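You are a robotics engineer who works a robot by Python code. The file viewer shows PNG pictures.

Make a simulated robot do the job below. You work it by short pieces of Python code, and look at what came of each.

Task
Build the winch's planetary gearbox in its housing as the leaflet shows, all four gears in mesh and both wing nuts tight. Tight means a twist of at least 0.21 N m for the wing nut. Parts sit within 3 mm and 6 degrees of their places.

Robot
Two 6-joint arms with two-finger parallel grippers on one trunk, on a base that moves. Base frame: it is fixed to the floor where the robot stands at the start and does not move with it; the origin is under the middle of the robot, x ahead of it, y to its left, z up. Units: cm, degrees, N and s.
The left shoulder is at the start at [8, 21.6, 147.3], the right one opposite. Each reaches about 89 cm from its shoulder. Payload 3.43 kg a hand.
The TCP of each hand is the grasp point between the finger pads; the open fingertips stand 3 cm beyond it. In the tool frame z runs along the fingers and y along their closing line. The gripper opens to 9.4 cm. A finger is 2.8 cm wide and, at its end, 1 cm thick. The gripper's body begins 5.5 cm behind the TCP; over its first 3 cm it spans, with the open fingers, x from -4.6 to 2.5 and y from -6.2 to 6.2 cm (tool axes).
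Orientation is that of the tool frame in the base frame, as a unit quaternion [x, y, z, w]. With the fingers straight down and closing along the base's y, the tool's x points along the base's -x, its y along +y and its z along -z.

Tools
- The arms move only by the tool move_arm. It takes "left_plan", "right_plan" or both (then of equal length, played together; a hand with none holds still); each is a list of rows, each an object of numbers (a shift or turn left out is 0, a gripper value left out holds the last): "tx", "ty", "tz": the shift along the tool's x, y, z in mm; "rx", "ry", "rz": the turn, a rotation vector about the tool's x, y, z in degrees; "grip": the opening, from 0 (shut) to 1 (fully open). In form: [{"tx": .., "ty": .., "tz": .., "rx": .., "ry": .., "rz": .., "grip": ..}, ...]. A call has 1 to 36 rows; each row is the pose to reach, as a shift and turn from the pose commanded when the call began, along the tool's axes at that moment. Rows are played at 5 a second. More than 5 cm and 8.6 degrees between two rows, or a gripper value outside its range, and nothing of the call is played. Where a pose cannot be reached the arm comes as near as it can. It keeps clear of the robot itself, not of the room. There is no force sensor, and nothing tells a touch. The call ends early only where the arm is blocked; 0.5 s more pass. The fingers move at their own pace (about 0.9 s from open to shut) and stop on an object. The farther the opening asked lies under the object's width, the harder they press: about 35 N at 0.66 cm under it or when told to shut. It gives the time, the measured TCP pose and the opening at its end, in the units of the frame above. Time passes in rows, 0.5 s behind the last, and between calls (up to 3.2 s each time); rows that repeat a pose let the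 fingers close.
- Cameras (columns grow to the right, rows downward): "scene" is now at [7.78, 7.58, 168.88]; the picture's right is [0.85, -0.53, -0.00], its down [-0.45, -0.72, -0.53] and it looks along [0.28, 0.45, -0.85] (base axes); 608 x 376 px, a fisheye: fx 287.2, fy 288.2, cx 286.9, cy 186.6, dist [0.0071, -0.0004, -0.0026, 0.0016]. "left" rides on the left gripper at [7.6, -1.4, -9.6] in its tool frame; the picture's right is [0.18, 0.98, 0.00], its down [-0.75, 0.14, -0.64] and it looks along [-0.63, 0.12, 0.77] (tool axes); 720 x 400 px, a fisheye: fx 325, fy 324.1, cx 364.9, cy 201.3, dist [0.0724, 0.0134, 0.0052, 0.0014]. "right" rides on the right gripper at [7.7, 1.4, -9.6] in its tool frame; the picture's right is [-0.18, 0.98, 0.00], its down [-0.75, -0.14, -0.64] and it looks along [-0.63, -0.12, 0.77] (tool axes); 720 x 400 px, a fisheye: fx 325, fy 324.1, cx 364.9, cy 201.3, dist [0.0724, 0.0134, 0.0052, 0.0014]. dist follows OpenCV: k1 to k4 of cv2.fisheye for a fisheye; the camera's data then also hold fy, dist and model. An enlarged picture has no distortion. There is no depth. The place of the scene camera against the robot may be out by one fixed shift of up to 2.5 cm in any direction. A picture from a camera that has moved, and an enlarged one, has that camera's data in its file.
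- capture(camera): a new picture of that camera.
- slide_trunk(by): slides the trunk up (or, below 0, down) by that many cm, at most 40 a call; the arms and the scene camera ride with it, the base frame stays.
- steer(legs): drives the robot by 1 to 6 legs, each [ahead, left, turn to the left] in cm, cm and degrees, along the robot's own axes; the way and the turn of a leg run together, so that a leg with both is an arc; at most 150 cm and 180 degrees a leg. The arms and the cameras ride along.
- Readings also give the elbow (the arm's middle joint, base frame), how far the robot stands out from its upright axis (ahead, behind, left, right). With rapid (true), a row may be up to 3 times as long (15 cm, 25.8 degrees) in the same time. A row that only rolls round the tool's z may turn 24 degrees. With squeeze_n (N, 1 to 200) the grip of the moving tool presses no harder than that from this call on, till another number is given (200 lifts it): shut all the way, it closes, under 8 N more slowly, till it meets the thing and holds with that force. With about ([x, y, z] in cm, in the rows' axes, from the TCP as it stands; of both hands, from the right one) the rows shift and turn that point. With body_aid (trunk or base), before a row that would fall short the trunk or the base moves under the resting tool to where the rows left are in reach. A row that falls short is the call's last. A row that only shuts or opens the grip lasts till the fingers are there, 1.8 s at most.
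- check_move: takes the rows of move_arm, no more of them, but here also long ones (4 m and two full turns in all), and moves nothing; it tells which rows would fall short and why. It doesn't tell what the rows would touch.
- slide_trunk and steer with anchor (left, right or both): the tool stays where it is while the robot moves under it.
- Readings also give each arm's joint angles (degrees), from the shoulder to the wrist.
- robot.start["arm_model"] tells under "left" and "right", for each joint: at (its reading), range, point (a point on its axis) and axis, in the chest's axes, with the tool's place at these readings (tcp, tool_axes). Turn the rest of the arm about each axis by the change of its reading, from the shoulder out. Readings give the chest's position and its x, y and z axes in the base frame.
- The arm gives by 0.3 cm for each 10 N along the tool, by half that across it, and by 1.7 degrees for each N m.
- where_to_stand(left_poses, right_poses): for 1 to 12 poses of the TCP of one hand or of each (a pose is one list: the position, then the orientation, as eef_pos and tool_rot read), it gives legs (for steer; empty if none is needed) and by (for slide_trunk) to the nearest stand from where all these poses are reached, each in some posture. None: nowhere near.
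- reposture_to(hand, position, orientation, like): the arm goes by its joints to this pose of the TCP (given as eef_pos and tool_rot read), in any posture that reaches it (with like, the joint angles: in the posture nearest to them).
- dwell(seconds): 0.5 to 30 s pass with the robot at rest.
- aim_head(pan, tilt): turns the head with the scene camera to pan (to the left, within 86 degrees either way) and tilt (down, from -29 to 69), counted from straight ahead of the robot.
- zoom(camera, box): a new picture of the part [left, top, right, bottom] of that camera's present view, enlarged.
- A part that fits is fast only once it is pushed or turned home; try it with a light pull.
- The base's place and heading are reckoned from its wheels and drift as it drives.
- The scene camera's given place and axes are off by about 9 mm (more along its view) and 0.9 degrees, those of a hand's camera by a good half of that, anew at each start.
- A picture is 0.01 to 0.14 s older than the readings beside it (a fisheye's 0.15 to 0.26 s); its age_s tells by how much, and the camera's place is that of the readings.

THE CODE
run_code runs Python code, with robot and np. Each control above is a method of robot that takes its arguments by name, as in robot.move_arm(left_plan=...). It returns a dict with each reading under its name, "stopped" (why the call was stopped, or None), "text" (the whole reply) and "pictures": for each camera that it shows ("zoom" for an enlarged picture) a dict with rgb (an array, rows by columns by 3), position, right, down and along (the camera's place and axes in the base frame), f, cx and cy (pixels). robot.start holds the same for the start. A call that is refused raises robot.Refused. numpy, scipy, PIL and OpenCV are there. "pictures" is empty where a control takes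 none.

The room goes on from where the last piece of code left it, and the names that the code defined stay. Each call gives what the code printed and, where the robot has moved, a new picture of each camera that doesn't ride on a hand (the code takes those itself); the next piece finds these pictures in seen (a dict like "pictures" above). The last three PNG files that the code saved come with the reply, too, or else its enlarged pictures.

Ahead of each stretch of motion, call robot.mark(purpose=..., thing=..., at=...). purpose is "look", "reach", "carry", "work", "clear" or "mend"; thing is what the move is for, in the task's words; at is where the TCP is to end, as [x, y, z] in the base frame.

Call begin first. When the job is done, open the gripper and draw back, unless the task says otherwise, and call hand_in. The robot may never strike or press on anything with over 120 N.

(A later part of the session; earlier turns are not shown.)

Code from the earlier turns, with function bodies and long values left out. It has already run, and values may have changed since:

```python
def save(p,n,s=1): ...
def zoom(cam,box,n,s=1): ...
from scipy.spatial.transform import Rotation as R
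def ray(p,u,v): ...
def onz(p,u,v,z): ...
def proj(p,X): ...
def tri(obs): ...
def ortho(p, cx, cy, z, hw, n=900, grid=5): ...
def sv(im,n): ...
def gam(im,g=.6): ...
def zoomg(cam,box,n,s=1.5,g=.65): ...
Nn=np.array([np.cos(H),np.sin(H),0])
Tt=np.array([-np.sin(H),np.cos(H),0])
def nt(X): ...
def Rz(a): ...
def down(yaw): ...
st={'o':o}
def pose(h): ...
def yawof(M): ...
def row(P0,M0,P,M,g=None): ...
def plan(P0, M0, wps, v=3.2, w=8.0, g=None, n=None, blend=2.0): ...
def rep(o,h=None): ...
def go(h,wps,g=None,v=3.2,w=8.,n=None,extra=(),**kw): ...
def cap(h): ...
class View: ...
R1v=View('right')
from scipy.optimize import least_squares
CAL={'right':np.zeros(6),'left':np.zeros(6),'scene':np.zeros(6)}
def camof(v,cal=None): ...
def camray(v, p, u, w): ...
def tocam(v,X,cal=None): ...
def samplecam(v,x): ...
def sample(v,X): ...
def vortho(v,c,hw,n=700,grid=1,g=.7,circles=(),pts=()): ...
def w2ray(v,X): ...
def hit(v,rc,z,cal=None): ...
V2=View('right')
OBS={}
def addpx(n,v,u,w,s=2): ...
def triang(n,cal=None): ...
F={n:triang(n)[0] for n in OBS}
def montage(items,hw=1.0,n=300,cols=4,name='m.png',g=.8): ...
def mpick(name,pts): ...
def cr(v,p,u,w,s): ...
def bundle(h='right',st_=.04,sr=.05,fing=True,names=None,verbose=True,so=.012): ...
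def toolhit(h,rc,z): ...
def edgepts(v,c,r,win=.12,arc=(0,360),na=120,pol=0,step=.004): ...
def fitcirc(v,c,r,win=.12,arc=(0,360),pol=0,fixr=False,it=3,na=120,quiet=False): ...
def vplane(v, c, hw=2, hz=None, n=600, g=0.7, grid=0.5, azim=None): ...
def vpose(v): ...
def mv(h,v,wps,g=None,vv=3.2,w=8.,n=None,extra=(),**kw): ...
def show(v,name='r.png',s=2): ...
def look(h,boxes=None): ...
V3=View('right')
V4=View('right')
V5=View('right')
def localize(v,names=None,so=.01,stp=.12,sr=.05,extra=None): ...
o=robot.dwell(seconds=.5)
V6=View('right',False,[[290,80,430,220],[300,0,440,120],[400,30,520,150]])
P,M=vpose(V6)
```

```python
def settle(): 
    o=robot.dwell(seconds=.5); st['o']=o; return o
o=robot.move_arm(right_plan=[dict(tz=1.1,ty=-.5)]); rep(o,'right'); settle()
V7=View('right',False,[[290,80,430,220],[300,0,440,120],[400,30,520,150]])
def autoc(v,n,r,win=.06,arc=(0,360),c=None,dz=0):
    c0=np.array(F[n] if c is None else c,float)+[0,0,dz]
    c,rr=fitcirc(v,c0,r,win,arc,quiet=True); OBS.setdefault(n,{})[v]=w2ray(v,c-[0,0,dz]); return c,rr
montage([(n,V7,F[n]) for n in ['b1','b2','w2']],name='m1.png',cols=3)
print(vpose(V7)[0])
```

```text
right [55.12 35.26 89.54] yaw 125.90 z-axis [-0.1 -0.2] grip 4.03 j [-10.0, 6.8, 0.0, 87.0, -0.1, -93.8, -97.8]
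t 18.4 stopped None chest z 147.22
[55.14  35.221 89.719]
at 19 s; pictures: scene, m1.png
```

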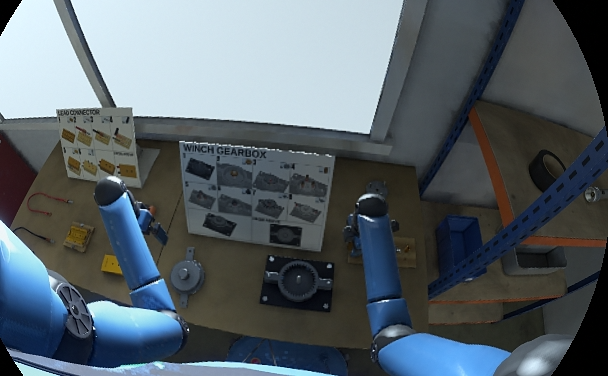

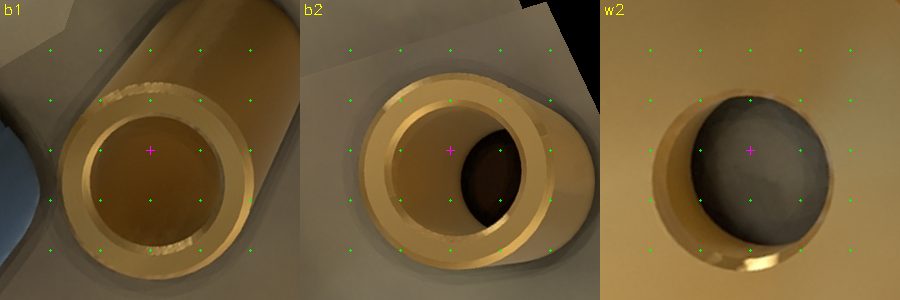

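```python
o=robot.move_arm(right_plan=[dict(tz=-2.7),dict(tz=-2.7,grip=0.)],squeeze_n=3); rep(o,'right'); o=settle(); rep(o,'right')
V8=View('right',False,[[290,80,430,220],[300,0,440,120],[400,30,520,150]])
zz=zoomg('right',[290,80,450,200],'z1.png',1.4,.7)
```

```text
right [55.39 35.22 89.73] yaw 125.90 z-axis [-0.05 -0.1 ] grip 3.11 j [-10.1, 6.8, 0.0, 87.0, -0.1, -93.8, -97.8]
t 20.7 stopped None chest z 147.25
right [55.39 35.22 89.73] yaw 125.90 z-axis [-0.05 -0.1 ] grip 3.12 j [-10.1, 6.8, 0.0, 87.0, -0.1, -93.8, -97.8]
t 21.2 stopped None chest z 147.25
at 21 s; pictures: scene, z1.png
```

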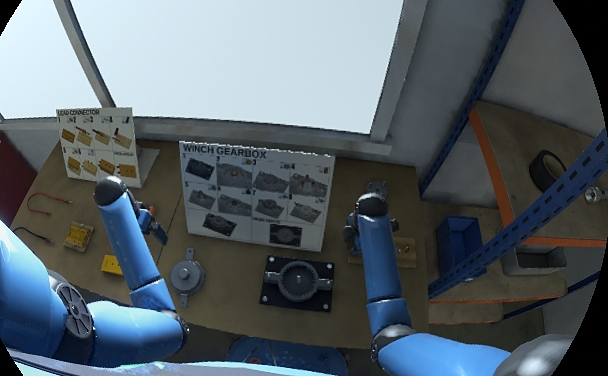

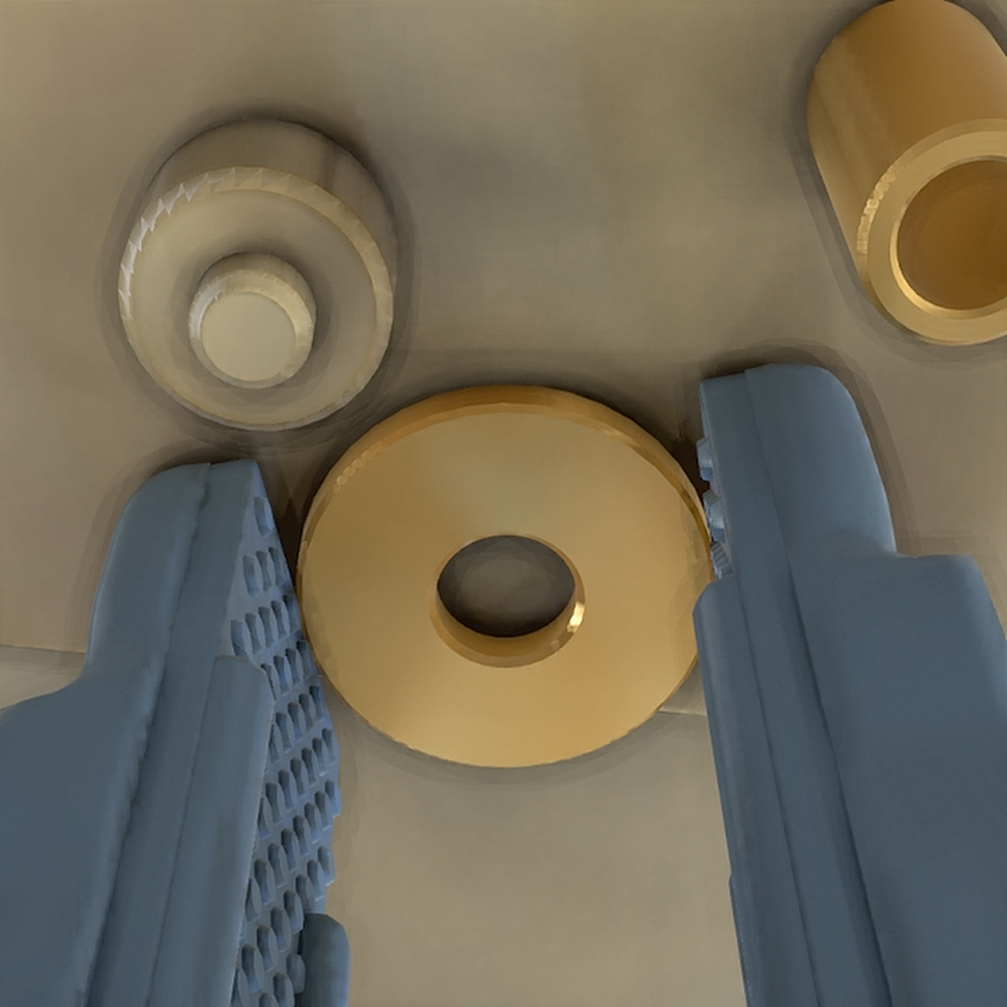

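```python
def toolcirc(v,z,r,c0=(0,0),win=.06,arc=(0,360),fixr=False):
    P,M=vpose(v); c=P+M@np.array([c0[0],c0[1],z]); c,rr=fitcirc(v,c,r,win,arc,quiet=True,fixr=fixr)
    q=M.T@(c-P); return q,rr
o=robot.move_arm(right_plan=[dict(tz=-2),dict(tz=-5),dict(tz=-8)]); rep(o,'right')
ims=[]
for i in range(2):
    o=settle(); print(o['t'],o['right_grip_width'])
    ims.append(gam(robot.zoom(camera='right',box=[290,80,450,200])['pictures']['zoom']['rgb'],.7))
sv(np.hstack(ims),'z1.png')
```

```text
right [55.21 35.26 90.39] yaw 125.90 z-axis [-0.05 -0.1 ] grip 3.12 j [-10.1, 6.7, 0.0, 88.5, -0.1, -95.2, -97.8]
t 22.2 stopped None chest z 147.25
22.7 3.12
23.2 3.12
at 23 s; pictures: scene, z1.png
```

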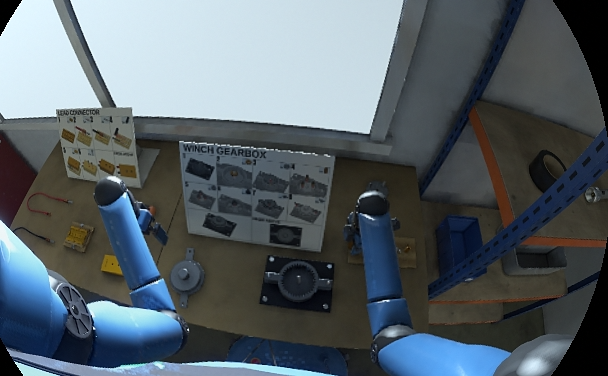

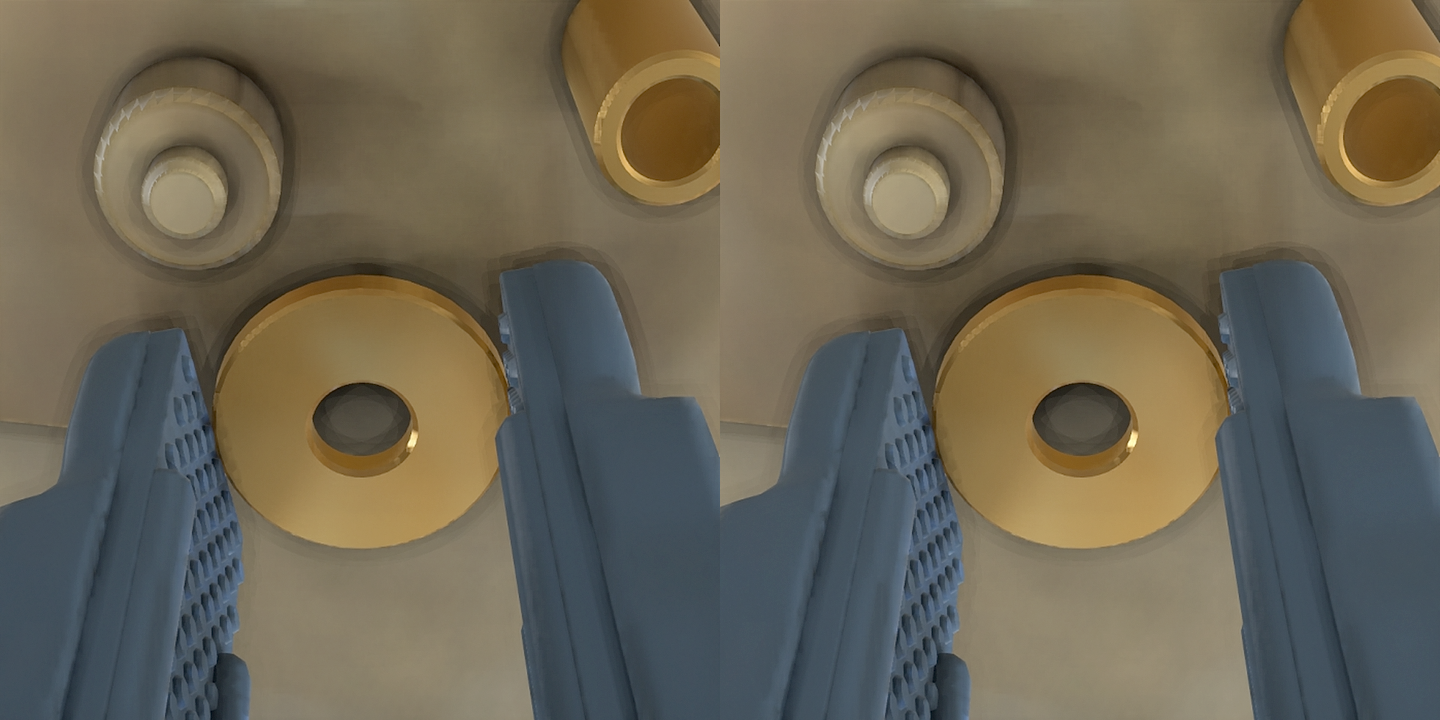

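```python
SH=F['shaft'].copy()
Pn=np.array([55.3,35.28,90.32]); Mn=down(125.95)
robot.mark(purpose='carry',thing='washer',at=[SH[0],SH[1],96.3])
mv('right',(Pn,Mn),[(Pn+[-.2,.15,2.2],Mn),(Pn+[-3,1.8,5.2],Mn),([SH[0]+5,SH[1]-3,97.3],Mn),([SH[0]+1,SH[1]-.6,97.2],Mn),([SH[0],SH[1],96.3],Mn)],vv=1.9)
settle()
V9=View('right'); show(V9)
F['ring']=np.array([38.11,45.62,89.66])
montage([(n,V9,F[n]) for n in ['boltA','boltB','boltC','boltD','studR','studL','shaft']],name='m1.png',cols=4)
```

```text
right [38.08 45.51 96.4 ] yaw 125.90 z-axis [-0.05 -0.1 ] grip 3.12 j [-40.3, -1.4, 0.0, 108.8, -0.1, -107.5, -67.6]
t 26.3 stopped None chest z 147.25
at 27 s; pictures: scene, r.png, m1.png
```

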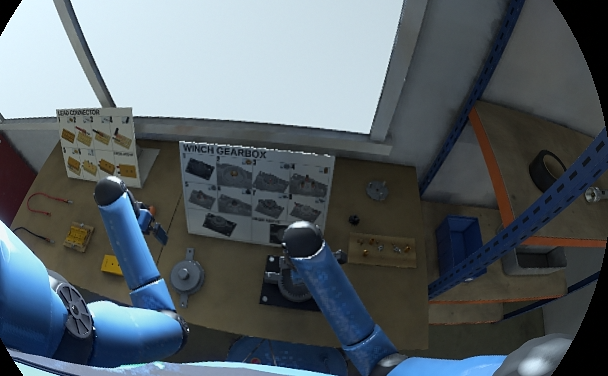

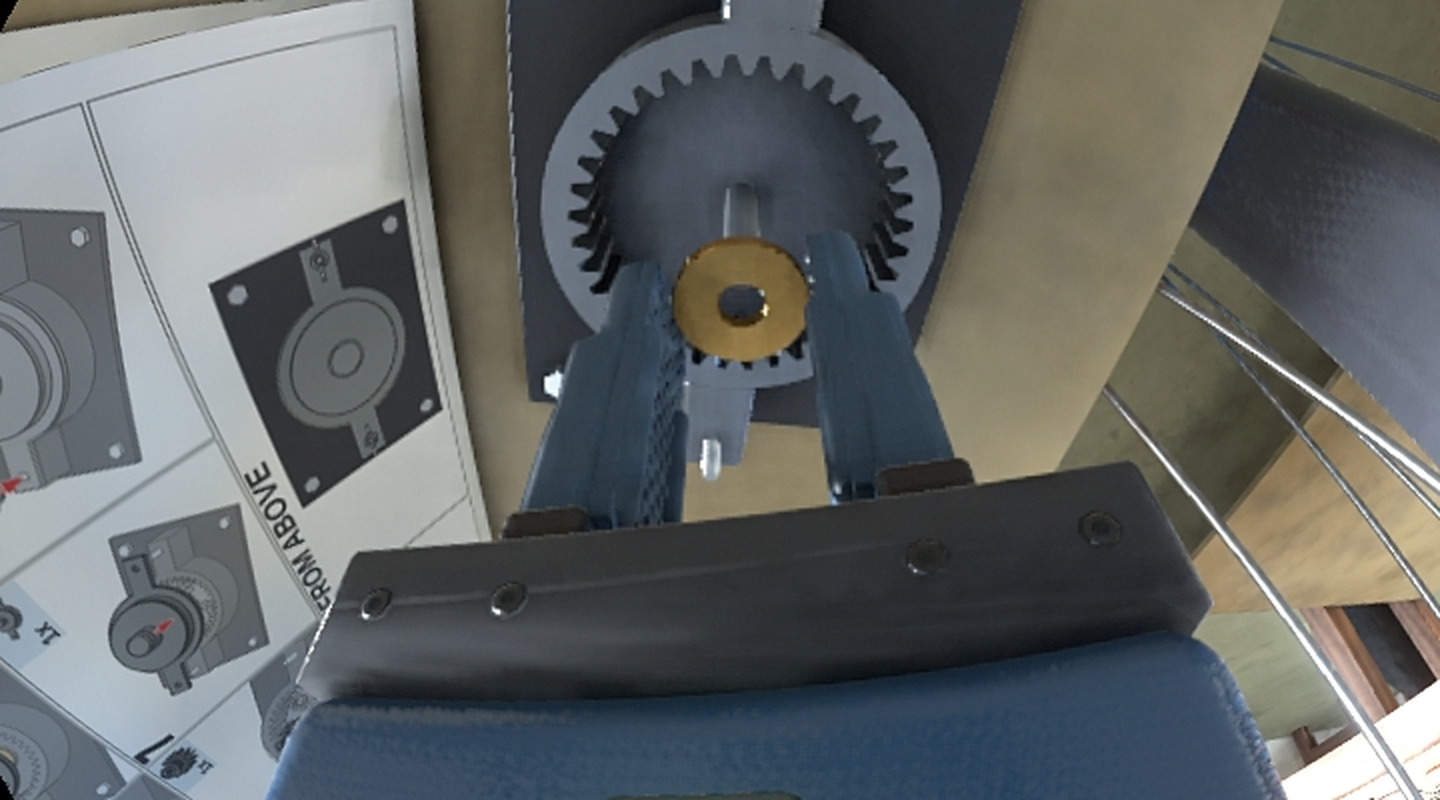

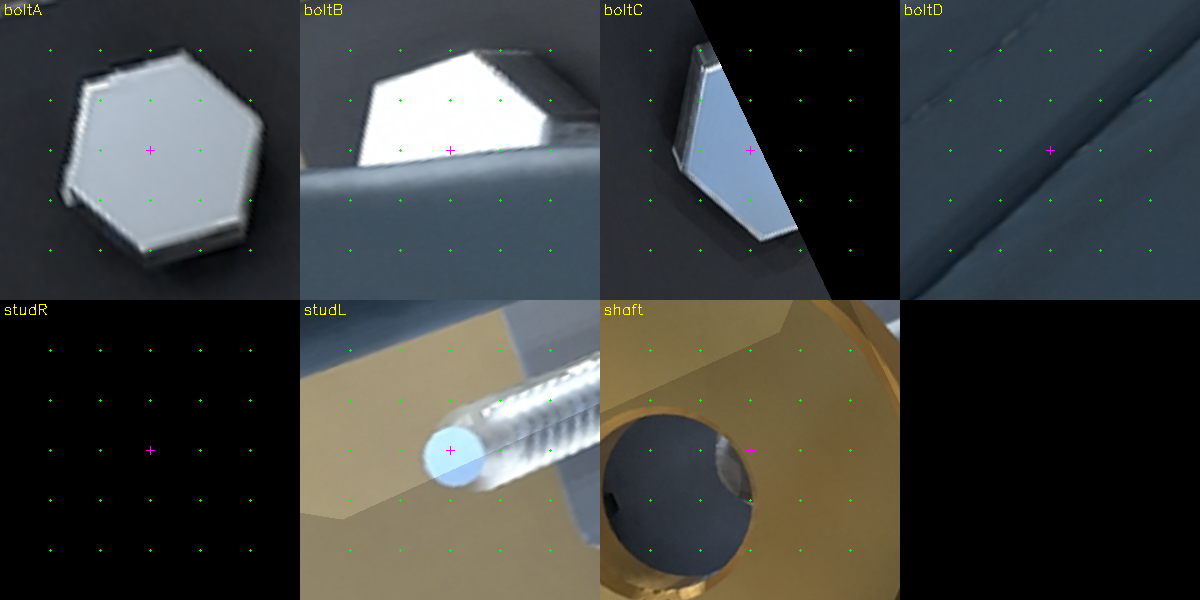

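```python
mpick('m1.png',[(165,153),(453,456)])
def ringedges(v,c,r,win=.1,thr=.02):
    fitcirc(v,c,r,win,na=240,quiet=True); return w2ray(v,st['edge'])
E={v:ringedges(v,F['ring'],5.6,.12) for v in (R1v,V2,V4)}
def f(x): return np.concatenate([np.linalg.norm(hit(v,e,x[2])[:,:2]-x[:2],axis=1)-x[3] for v,e in E.items()])
s=least_squares(f,[38.1,45.6,89.66,5.6],loss='cauchy',f_scale=.01); print(s.x,np.median(abs(s.fun)),[len(e) for e in E.values()])
F['ring']=s.x[:3].copy(); RR=s.x[3]
def locring(v,names=None):
    e=ringedges(v,F['ring'],RR,.25)
    def ex(C,A):
        d=e@A.T; Q=C+d*((F['ring'][2]-C[2])/d[:,2:3]); r=(np.linalg.norm(Q[:,:2]-F['ring'][:2],axis=1)-RR)/.01
        return np.sign(r)*np.sqrt(np.log1p(r*r))*.5
    localize(v,names,extra=ex); print('ring pts',len(e))
    a=np.degrees(np.arctan2(*(st['edge'][:,:2]-F['ring'][:2]).T[::-1]))%360; print(np.histogram(a,12,(0,360))[0])
locring(V9)
P,M=vpose(V9)
for z in (2.75,2.85): print(z,toolcirc(V9,z,1.6,arc=(40,215)),toolcirc(V9,z,.595))
print('shaft in tool',M.T@(SH-P))
```

```text
[38.102 45.585 89.674  5.616] 0.004154288038988874 [167, 227, 225]
loc d [ 0.036  0.078 -0.056  0.024 -0.007  0.057] sd [0.015 0.013 0.009] cost 6.2 TCP [38.113 45.623 96.424] yaw 125.99 tilt [-0.011 -0.007] reading [38.11 45.48 96.42]
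ring pts 201
[20 19  7 17 15 10 20 21 16 20 19 17]
2.75 (array([0.006, 0.012, 2.75 ]), np.float64(1.5584432005713862)) (array([-0.014, -0.004,  2.75 ]), np.float64(0.5787473374233543))
2.85 (array([-0.057,  0.002,  2.85 ]), np.float64(1.5678694276548195)) (array([-0.073, -0.015,  2.85 ]), np.float64(0.583734825282313))
shaft in tool [-0.002  0.008  3.966]
at 27 s; pictures: none, as the robot has not moved
```

```python
AX=(F['ring']+F['shaft'])/2; AX[2]=0
def at(z,c=None): 
    c=AX if c is None else c; return np.array([c[0],c[1],z])
P0,M0=vpose(V9)
mv('right',V9,[(at(95.5),M0),(at(94.3),M0)],vv=.55); settle()
V10=View('right',False,[[240,0,380,140],[360,0,500,140],[240,100,380,240],[360,100,500,240]])
locring(V10); zz=zoomg('right',[290,80,450,200],'z1.png',1.2,.7)
```

```text
right [38.23 45.46 94.4 ] yaw 125.90 z-axis [-0.   -0.26] grip 3.12 j [-40.3, -1.8, 0.0, 105.5, -0.2, -103.9, -67.5]
t 28.1 stopped None chest z 147.25
loc d [ 0.055 -0.017  0.104  0.031  0.007 -0.001] sd [0.014 0.012 0.009] cost 3.8 TCP [38.106 45.622 94.319] yaw 126.11 tilt [ 0.028 -0.184] reading [38.22 45.46 94.39]
ring pts 189
[20 18  6 15 15  2 20 21 16 20 19 17]
at 29 s; pictures: scene, z1.png
```

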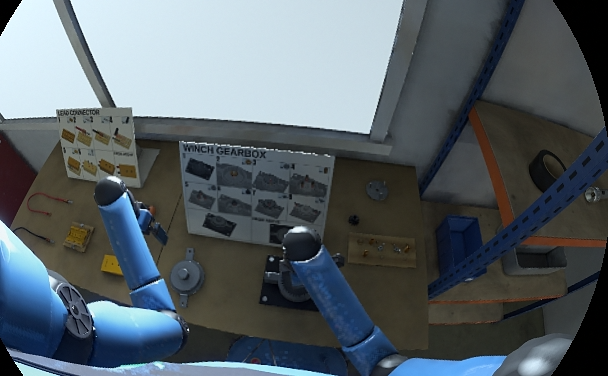

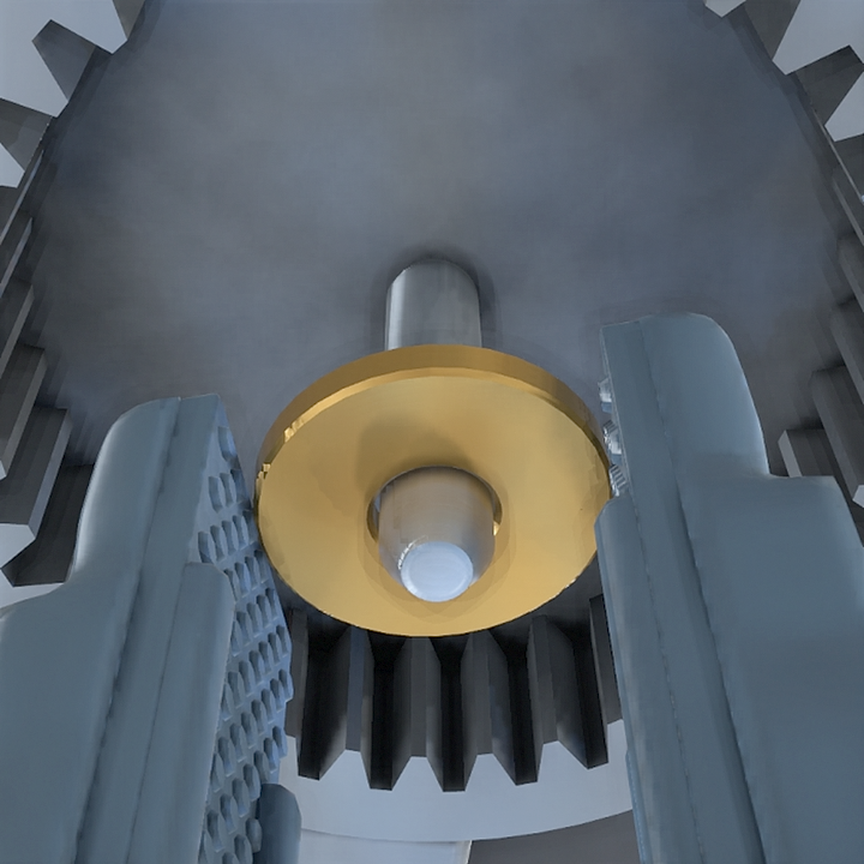

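```python
P0,M0=vpose(V10)
mv('right',V10,[(at(90.4),M0)],vv=.7); settle()
V11=View('right',False,[[240,0,380,140],[360,0,500,140],[240,100,380,240],[360,100,500,240]])
zz=zoomg('right',[290,80,450,240],'z1.png',1.2,.7)
```

```text
right [38.02 45.57 90.38] yaw 125.90 z-axis [-0.   -0.26] grip 3.15 j [-40.4, -2.2, 0.0, 98.9, -0.1, -96.8, -67.5]
t 30.2 stopped None chest z 147.25
at 31 s; pictures: scene, z1.png
```

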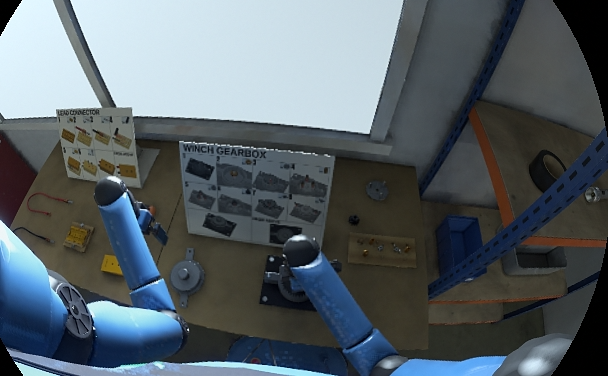

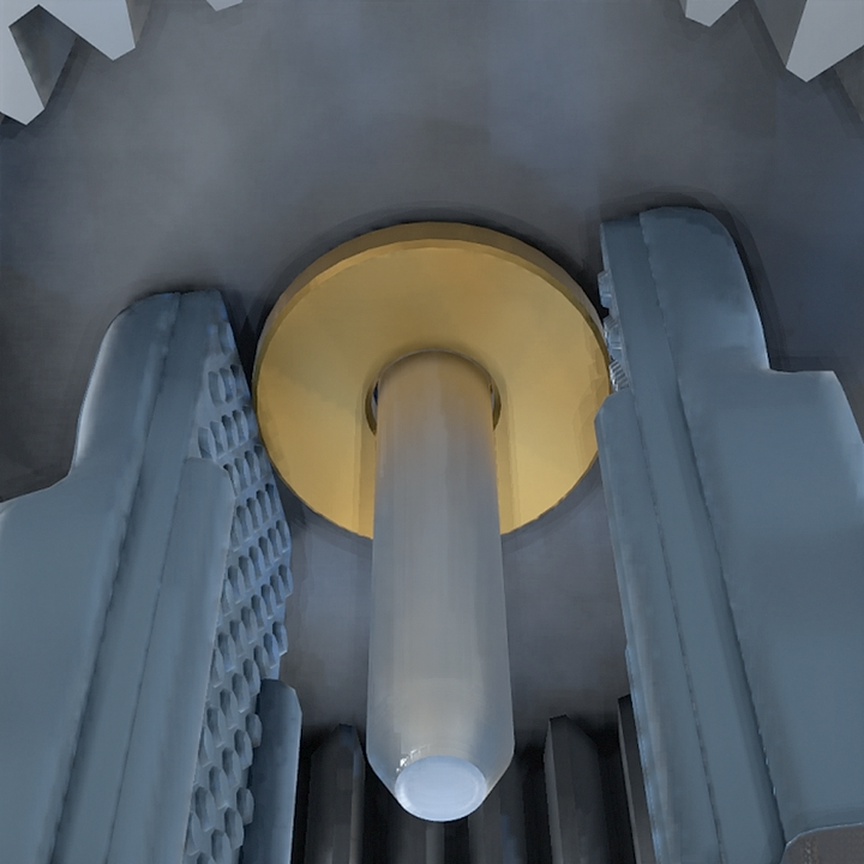

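```python
def xy(n,t,z): return n*Nn+t*Tt+np.array([0,0,z])
robot.mark(purpose='clear',thing='washer',at=list(at(96.8)))
Pn=at(90.4); Mn=down(126)
rows=[dict(grip=3.9/9.4)]+plan(Pn,Mn,[(at(96.8),Mn)],v=2.2,g=3.9/9.4)
o=robot.move_arm(right_plan=rows); rep(o,'right')
V12=View('right',False,[[240,0,380,140],[360,0,500,140],[240,100,380,240],[360,100,500,240]])
zz=zoomg('right',[290,30,450,190],'z1.png',1.2,.7)
CC=(F['cp1']+F['cp2']+F['cp3'])/3
G=CC+(F['cp1']-CC)*2.3/2.98; G[2]=89.8; print(CC,G,nt(G))
Pn=at(96.8)
c=robot.check_move(right_plan=[row(Pn,Mn,xy(58,15,98),down(95)),row(Pn,Mn,G+[0,0,7],down(48)),row(Pn,Mn,G,down(33.6))]); print(c['text'])
zz=zoomg('scene',[320,100,440,220],'z2.png',1.6,.7)
```

```text
right [38.19 45.51 96.83] yaw 125.90 z-axis [-0.05 -0.1 ] grip 3.93 j [-40.1, -1.3, 0.0, 109.4, -0.1, -108.2, -67.8]
t 32.6 stopped None chest z 147.25
[78.896 34.49  89.018] [76.986 33.216 89.8  ] [83.605  6.342 89.8  ]
right hand would fall short: row 3 (row 3: the arm is stretched; short by 2.9 cm and 6.0 degrees; the last pose is in reach with the trunk moved by -15.0 cm; with body_aid the robot looks for a place from which the rows are in reach)
at 33 s; pictures: scene, z1.png, z2.png
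```

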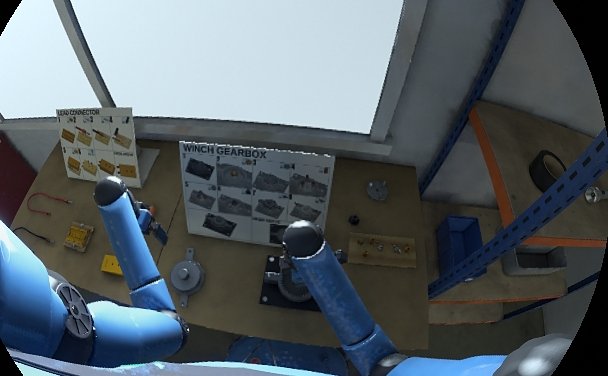

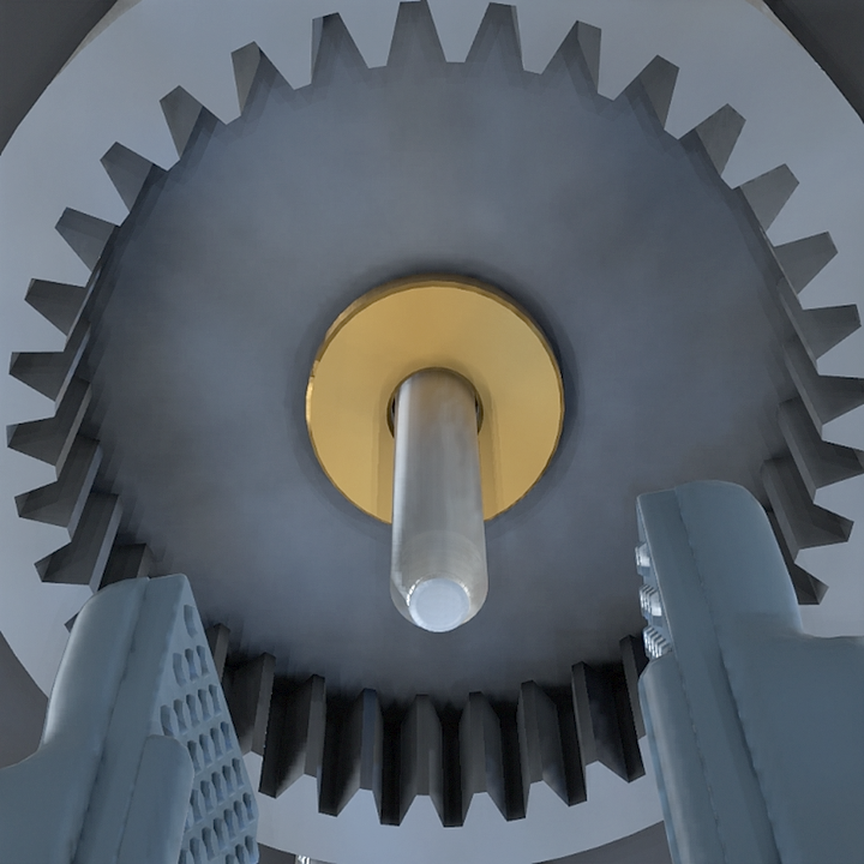

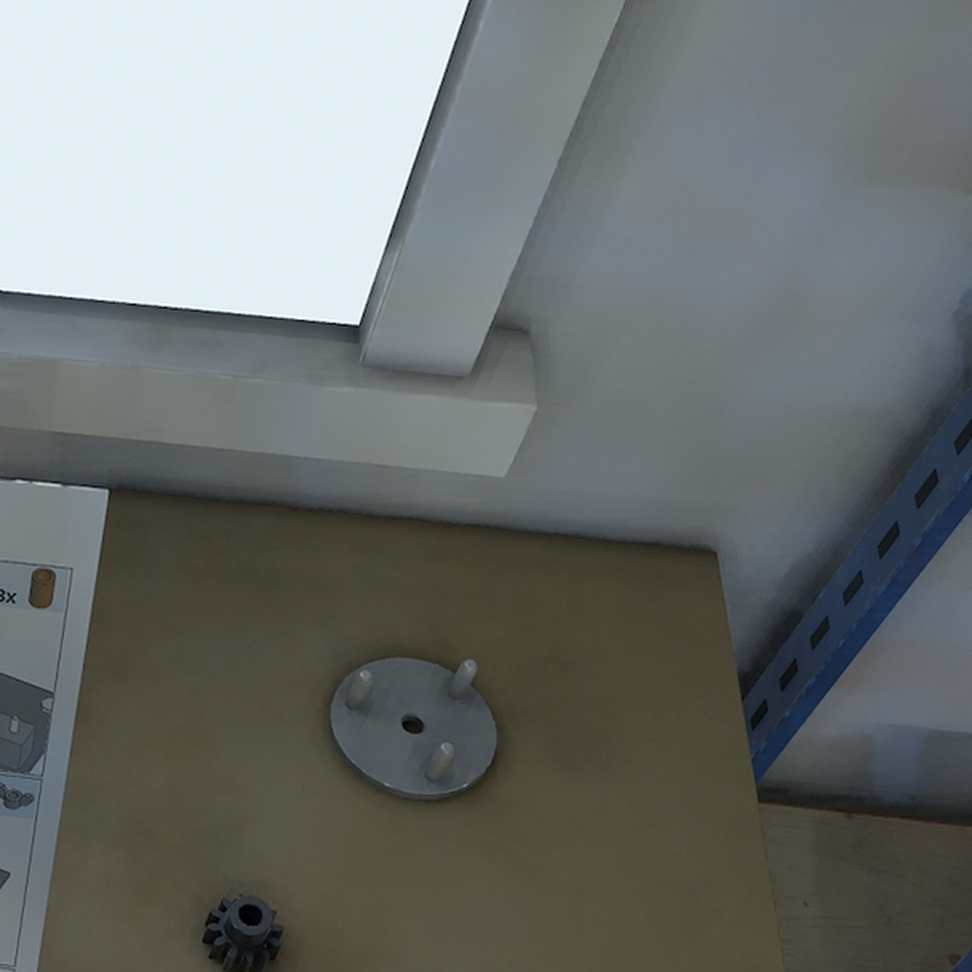

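```python
def wray(v,p,u,w,s): 
    C,A=camof(v); return C,A@cr(v,p,u,w,s)
def tri2(L):
    A_=sum(np.eye(3)-np.outer(d,d) for C,d in L); b=sum((np.eye(3)-np.outer(d,d))@C for C,d in L); X=np.linalg.solve(A_,b)
    return X,[round(float(np.linalg.norm(np.cross(X-C,d))),2) for C,d in L]
for a,b in [((505,475),(128,580)),((537,404),(70,668))]:
    X,e=tri2([(zz['position'],ray(zz,a[0]/1.6,a[1]/1.6)),wray(V3,V3.p,b[0],b[1],2)]); print('sill',nt(X),e)
robot.mark(purpose='reach',thing='carrier',at=list(G))
mv('right',(at(96.8),down(126)),[(xy(52,26,99),down(116)),(xy(60,14,102),down(90)),(G+[0,0,14],down(48))],g=2.0/9.4,vv=3.4)
o=robot.slide_trunk(by=-7); rep(o); settle()
V13=View('right'); show(V13)
```

```text
sill [100.851   2.189  86.436] [1.04, 1.04]
sill [101.194   2.145  91.852] [0.98, 0.98]
right [ 47.06  36.67 100.73] yaw 101.45 z-axis [0.32 0.03] grip 2.34 j [-18.8, -0.6, 0.0, 116.0, -0.2, -115.0, -64.7]
t 34.5 stopped None chest z 147.25
left [26.89 86.95 93.18] yaw 18.06 z-axis [0.11 0.02] grip 9.4 j [37.6, 2.2, 0.0, 111.0, 0.0, -113.2, -37.6]
right [47.07 36.75 93.78] yaw 101.45 z-axis [0.32 0.03] grip 2.04 j [-18.9, -0.7, 0.0, 115.7, -0.2, -114.7, -64.6]
t 35.9 stopped None chest z 140.35
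at 36 s; pictures: scene, r.png
```

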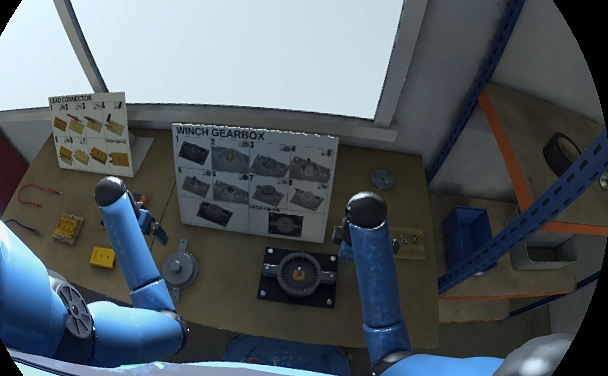

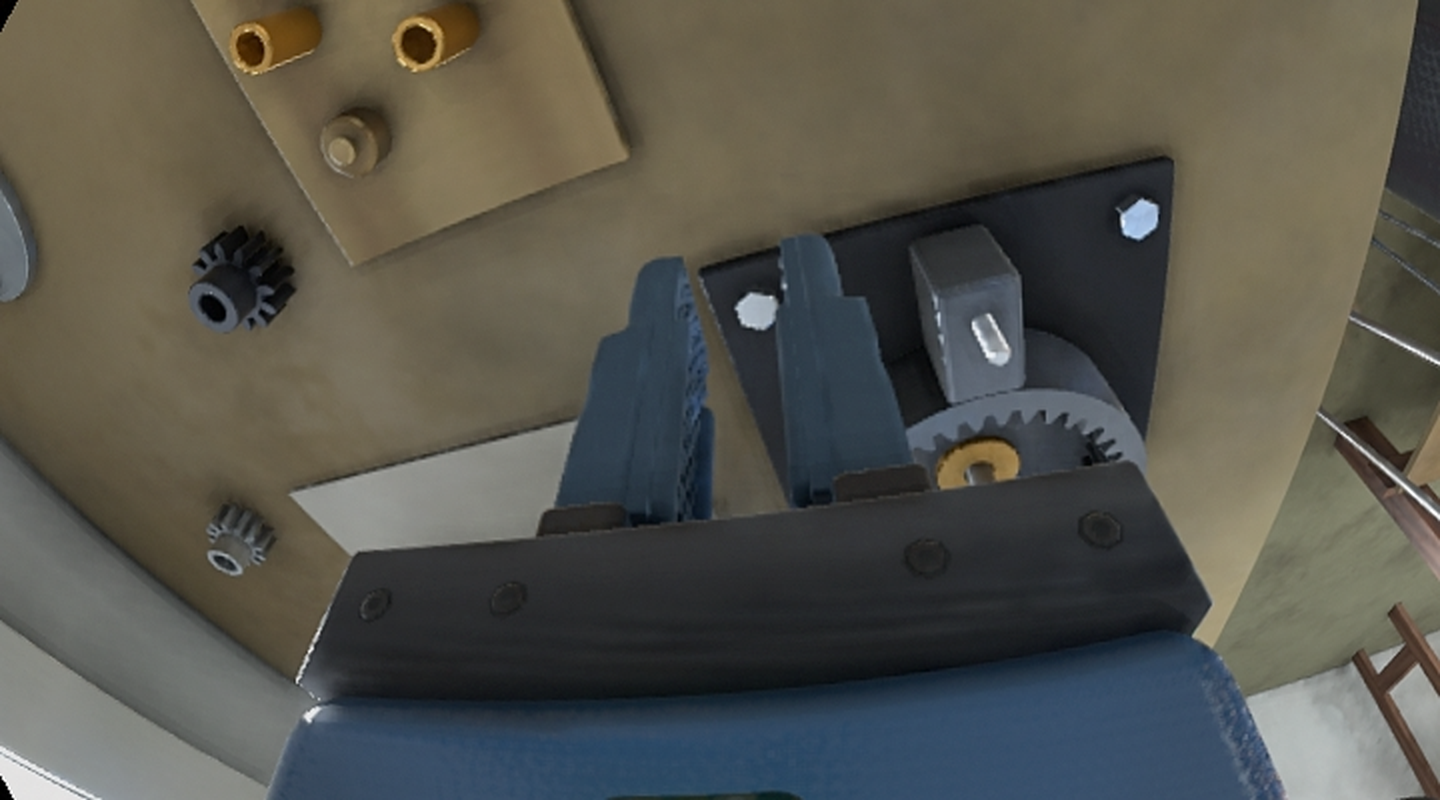

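```python
def mv(h,v,wps,g=None,vv=3.2,w=8.,n=None,extra=(),pre=(),**kw):
    P0,M0=vpose(v) if isinstance(v,View) else v
    rows=list(pre)+plan(P0,M0,wps,vv,w,g,n)+list(extra)
    c=robot.check_move(**{h+'_plan':rows})['text']
    if 'fall short' in c and 'no row' not in c.lower() and 'body_aid' not in kw: raise RuntimeError(c)
    o=robot.move_arm(**{h+'_plan':rows},**kw); rep(o,h)
    P,M=pose(h)
    if o['stopped'] or np.linalg.norm(P-np.asarray(wps[-1][0]))>.8: print('!!',o['text'][:300]); raise RuntimeError('not arrived')
    return o
print(robot.check_move(right_plan=[dict(tz=1)])['text'])
mv('right',V13,[(xy(64,12,95.3),down(84)),(G+[0,0,7],down(48))],vv=3.4); settle()
V14=View('right'); show(V14)
```

```text
every row is in reach
Traceback (most recent call last):
  File "code43", line 11, in <module>
    mv('right',V13,[(xy(64,12,95.3),down(84)),(G+[0,0,7],down(48))],vv=3.4); settle()
    ~~^^^^^^^^^^^^^^^^^^^^^^^^^^^^^^^^^^^^^^^^^^^^^^^^^^^^^^^^^^^^^^^^^^^^^
  File "code43", line 5, in mv
    if 'fall short' in c and 'no row' not in c.lower() and 'body_aid' not in kw: raise RuntimeError(c)
                                                                                 ^^^^^^^^^^^^^^^^^^^^^
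RuntimeError: right hand would fall short: row 3, 4 (row 3: joint 5 at its end (1 is at the shoulder); short by 3.0 cm and 5.0 degrees; another posture of the arm reaches the last pose; with body_aid the robot looks for a place from which the rows are in reach)
at 36 s; pictures: scene
```

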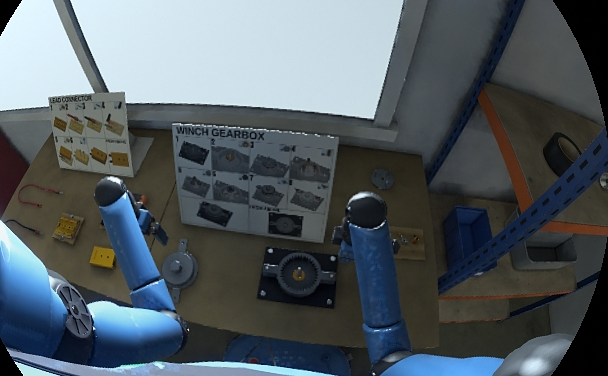

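```python
AM=robot.start['arm_model']; JI=[0,1,3,4,5,6]
def fk(h,q,full=False):
    m=AM[h]; Rm=np.eye(3); T=np.zeros(3); pts=[]; frames=[]
    for i in range(7):
        p=np.array(m['point'][i]); pts.append(Rm@p+T)
        if i!=2:
            a=np.array(m['axis'][i]); Ri=R.from_rotvec(a/np.linalg.norm(a)*np.radians(q[i]-m['at'][i])).as_matrix()
            T=Rm@(p-Ri@p)+T; Rm=Rm@Ri
        frames.append((Rm.copy(),T.copy()))
    P=Rm@np.array(m['tcp'])+T; M=Rm@np.array(m['tool_axes']).T
    return (P,M,np.array(pts),frames) if full else (P,M)
def chest(o=None):
    o=o or st['o']; A=np.array(o['chest axes']).T; u,_,vt=np.linalg.svd(A); return np.array(o['chest position'],float),u@vt
def ik(h,P,M,q0=None,ch=None):
    Cc,Ac=ch or chest(); Pl=Ac.T@(np.asarray(P)-Cc); Ml=Ac.T@M
    q=np.array(st['o'][h+'_joint angles'] if q0 is None else q0,float)
    def res(x):
        q[JI]=x; p,m=fk(h,q); return np.concatenate([p-Pl,20*R.from_matrix(m@Ml.T).as_rotvec()])
    s=least_squares(res,q[JI]); q[JI]=s.x; return q.copy(),np.linalg.norm(s.fun)
Cc,Ac=chest(); p,m=fk('right',st['o']['right_joint angles']); print(Cc+Ac@p,pose('right')[0],yawof(Ac@m))
for n_ in (58,62,66,70,74,78,83.6):
    print(n_,[(z,round(ik('right',xy(n_,10,z),down(60))[0][5],1)) for z in (93.8,95,96.8)])
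print(ik('right',G,down(33.6)))
mv('right',V13,[(xy(66,12,93.8),down(82)),(xy(73,9.5,95),down(68)),(G+[0,0,7],down(48))],vv=3.4); settle()
V14=View('right'); show(V14)
```

```text
[46.999 36.712 93.651] [47.05 36.74 93.74] 101.55832403840688
58 [(93.8, np.float64(-115.3)), (95, np.float64(-117.5)), (96.8, np.float64(-120.8))]
62 [(93.8, np.float64(-114.2)), (95, np.float64(-116.3)), (96.8, np.float64(-119.5))]
66 [(93.8, np.float64(-112.4)), (95, np.float64(-114.5)), (96.8, np.float64(-117.5))]
70 [(93.8, np.float64(-109.9)), (95, np.float64(-111.9)), (96.8, np.float64(-114.8))]
74 [(93.8, np.float64(-106.5)), (95, np.float64(-108.5)), (96.8, np.float64(-111.4))]
78 [(93.8, np.float64(-102.2)), (95, np.float64(-104.2)), (96.8, np.float64(-107.1))]
83.6 [(93.8, np.float64(-93.0)), (95, np.float64(-95.3)), (96.8, np.float64(-98.5))]
(array([  1.739,  44.681,   0.   ,  39.502,   0.005, -84.176, -17.194]), np.float64(2.0571818379167679e-10))
right [76.94 33.23 96.69] yaw 47.65 z-axis [-0.26  0.01] grip 2.04 j [1.7, 42.7, 0.0, 55.4, 0.2, -98.3, -31.3]
t 39.2 stopped None chest z 140.34
at 40 s; pictures: scene, r.png
```

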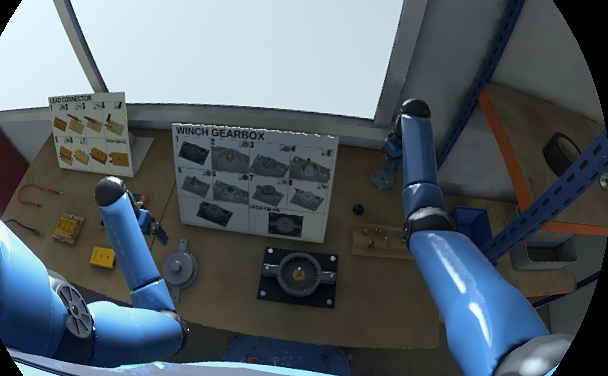

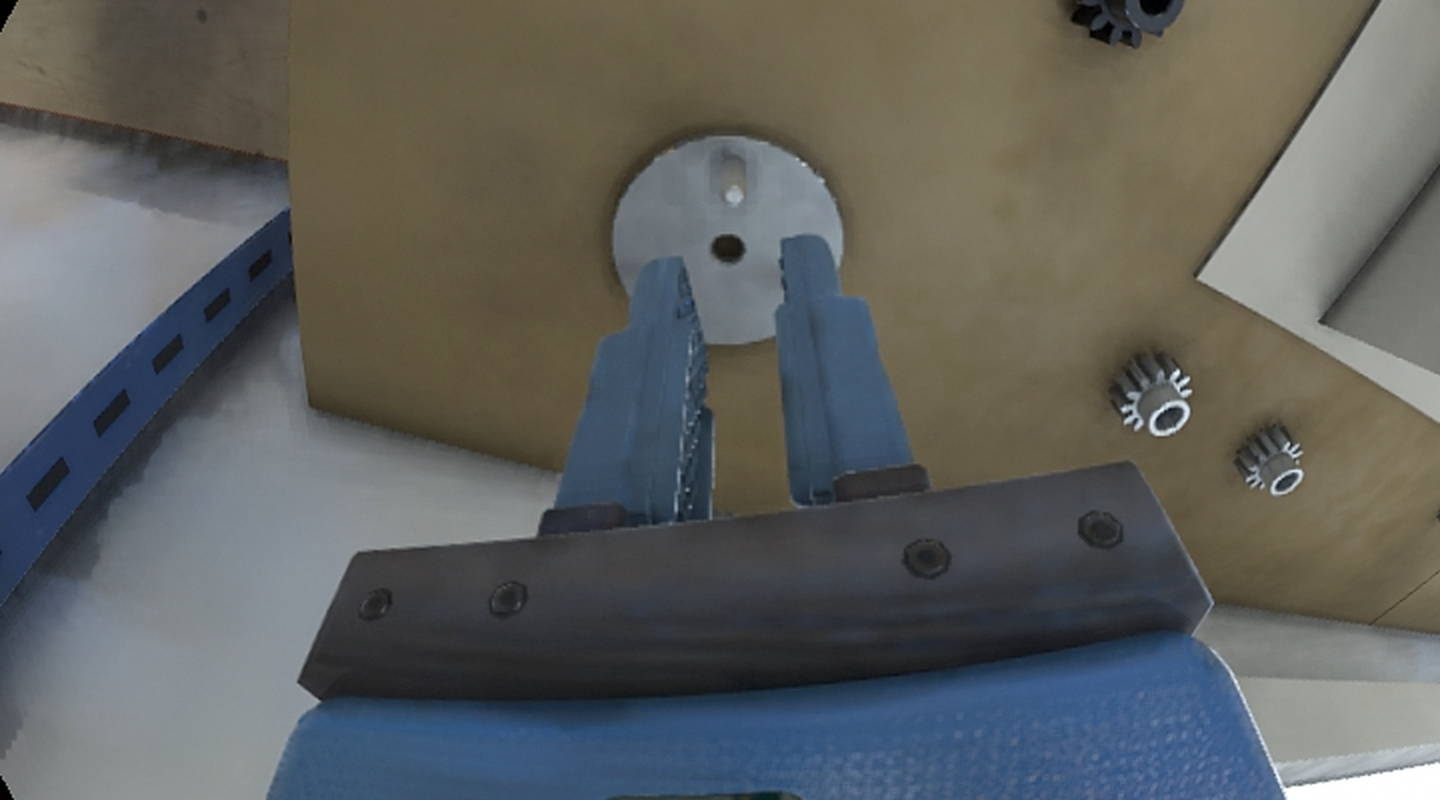

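```python
za=zoomg('right',[600,120,720,360],'z1.png',1.5,.7); V14.tiles.append(za)
sv(vortho(V14,list(xy(84,45,85.8)),32,1100,5),'o1.png')
addpx('p1',V14,1170,418); addpx('p2',V14,1287,481)
for n in ('p1','p2'): F[n]=triang(n)[0]; print(n,*triang(n),nt(F[n]))
for n,a in [('plate corner',(1195,277)),('support',(1318,321)),('edge obj',(1438,515)),('bench corner',(309,406)),('seam',(1371,624))]:
    print(n,nt(hit(V14,cr(V14,V14.p,a[0],a[1],2),85.8)))
sv(vortho(V14,[78.9,34.5,86.3],5,900,1,pts=[F['cp1'],F['cp2'],F['cp3']]),'o2.png')
```

```text
p1 [72.445 52.796 88.372] [0.025 0.025] [85.687 26.334 88.372]
p2 [69.884 63.292 88.415] [0.022 0.022] [86.682 37.092 88.415]
plate corner [80.471 25.016 85.8  ]
support [79.461 33.51  85.8  ]
edge obj [86.47  62.776 85.8  ]
bench corner [99.293 -9.694 85.8  ]
seam [99.465 74.194 85.8  ]
at 40 s; pictures: z1.png, o1.png, o2.png
```

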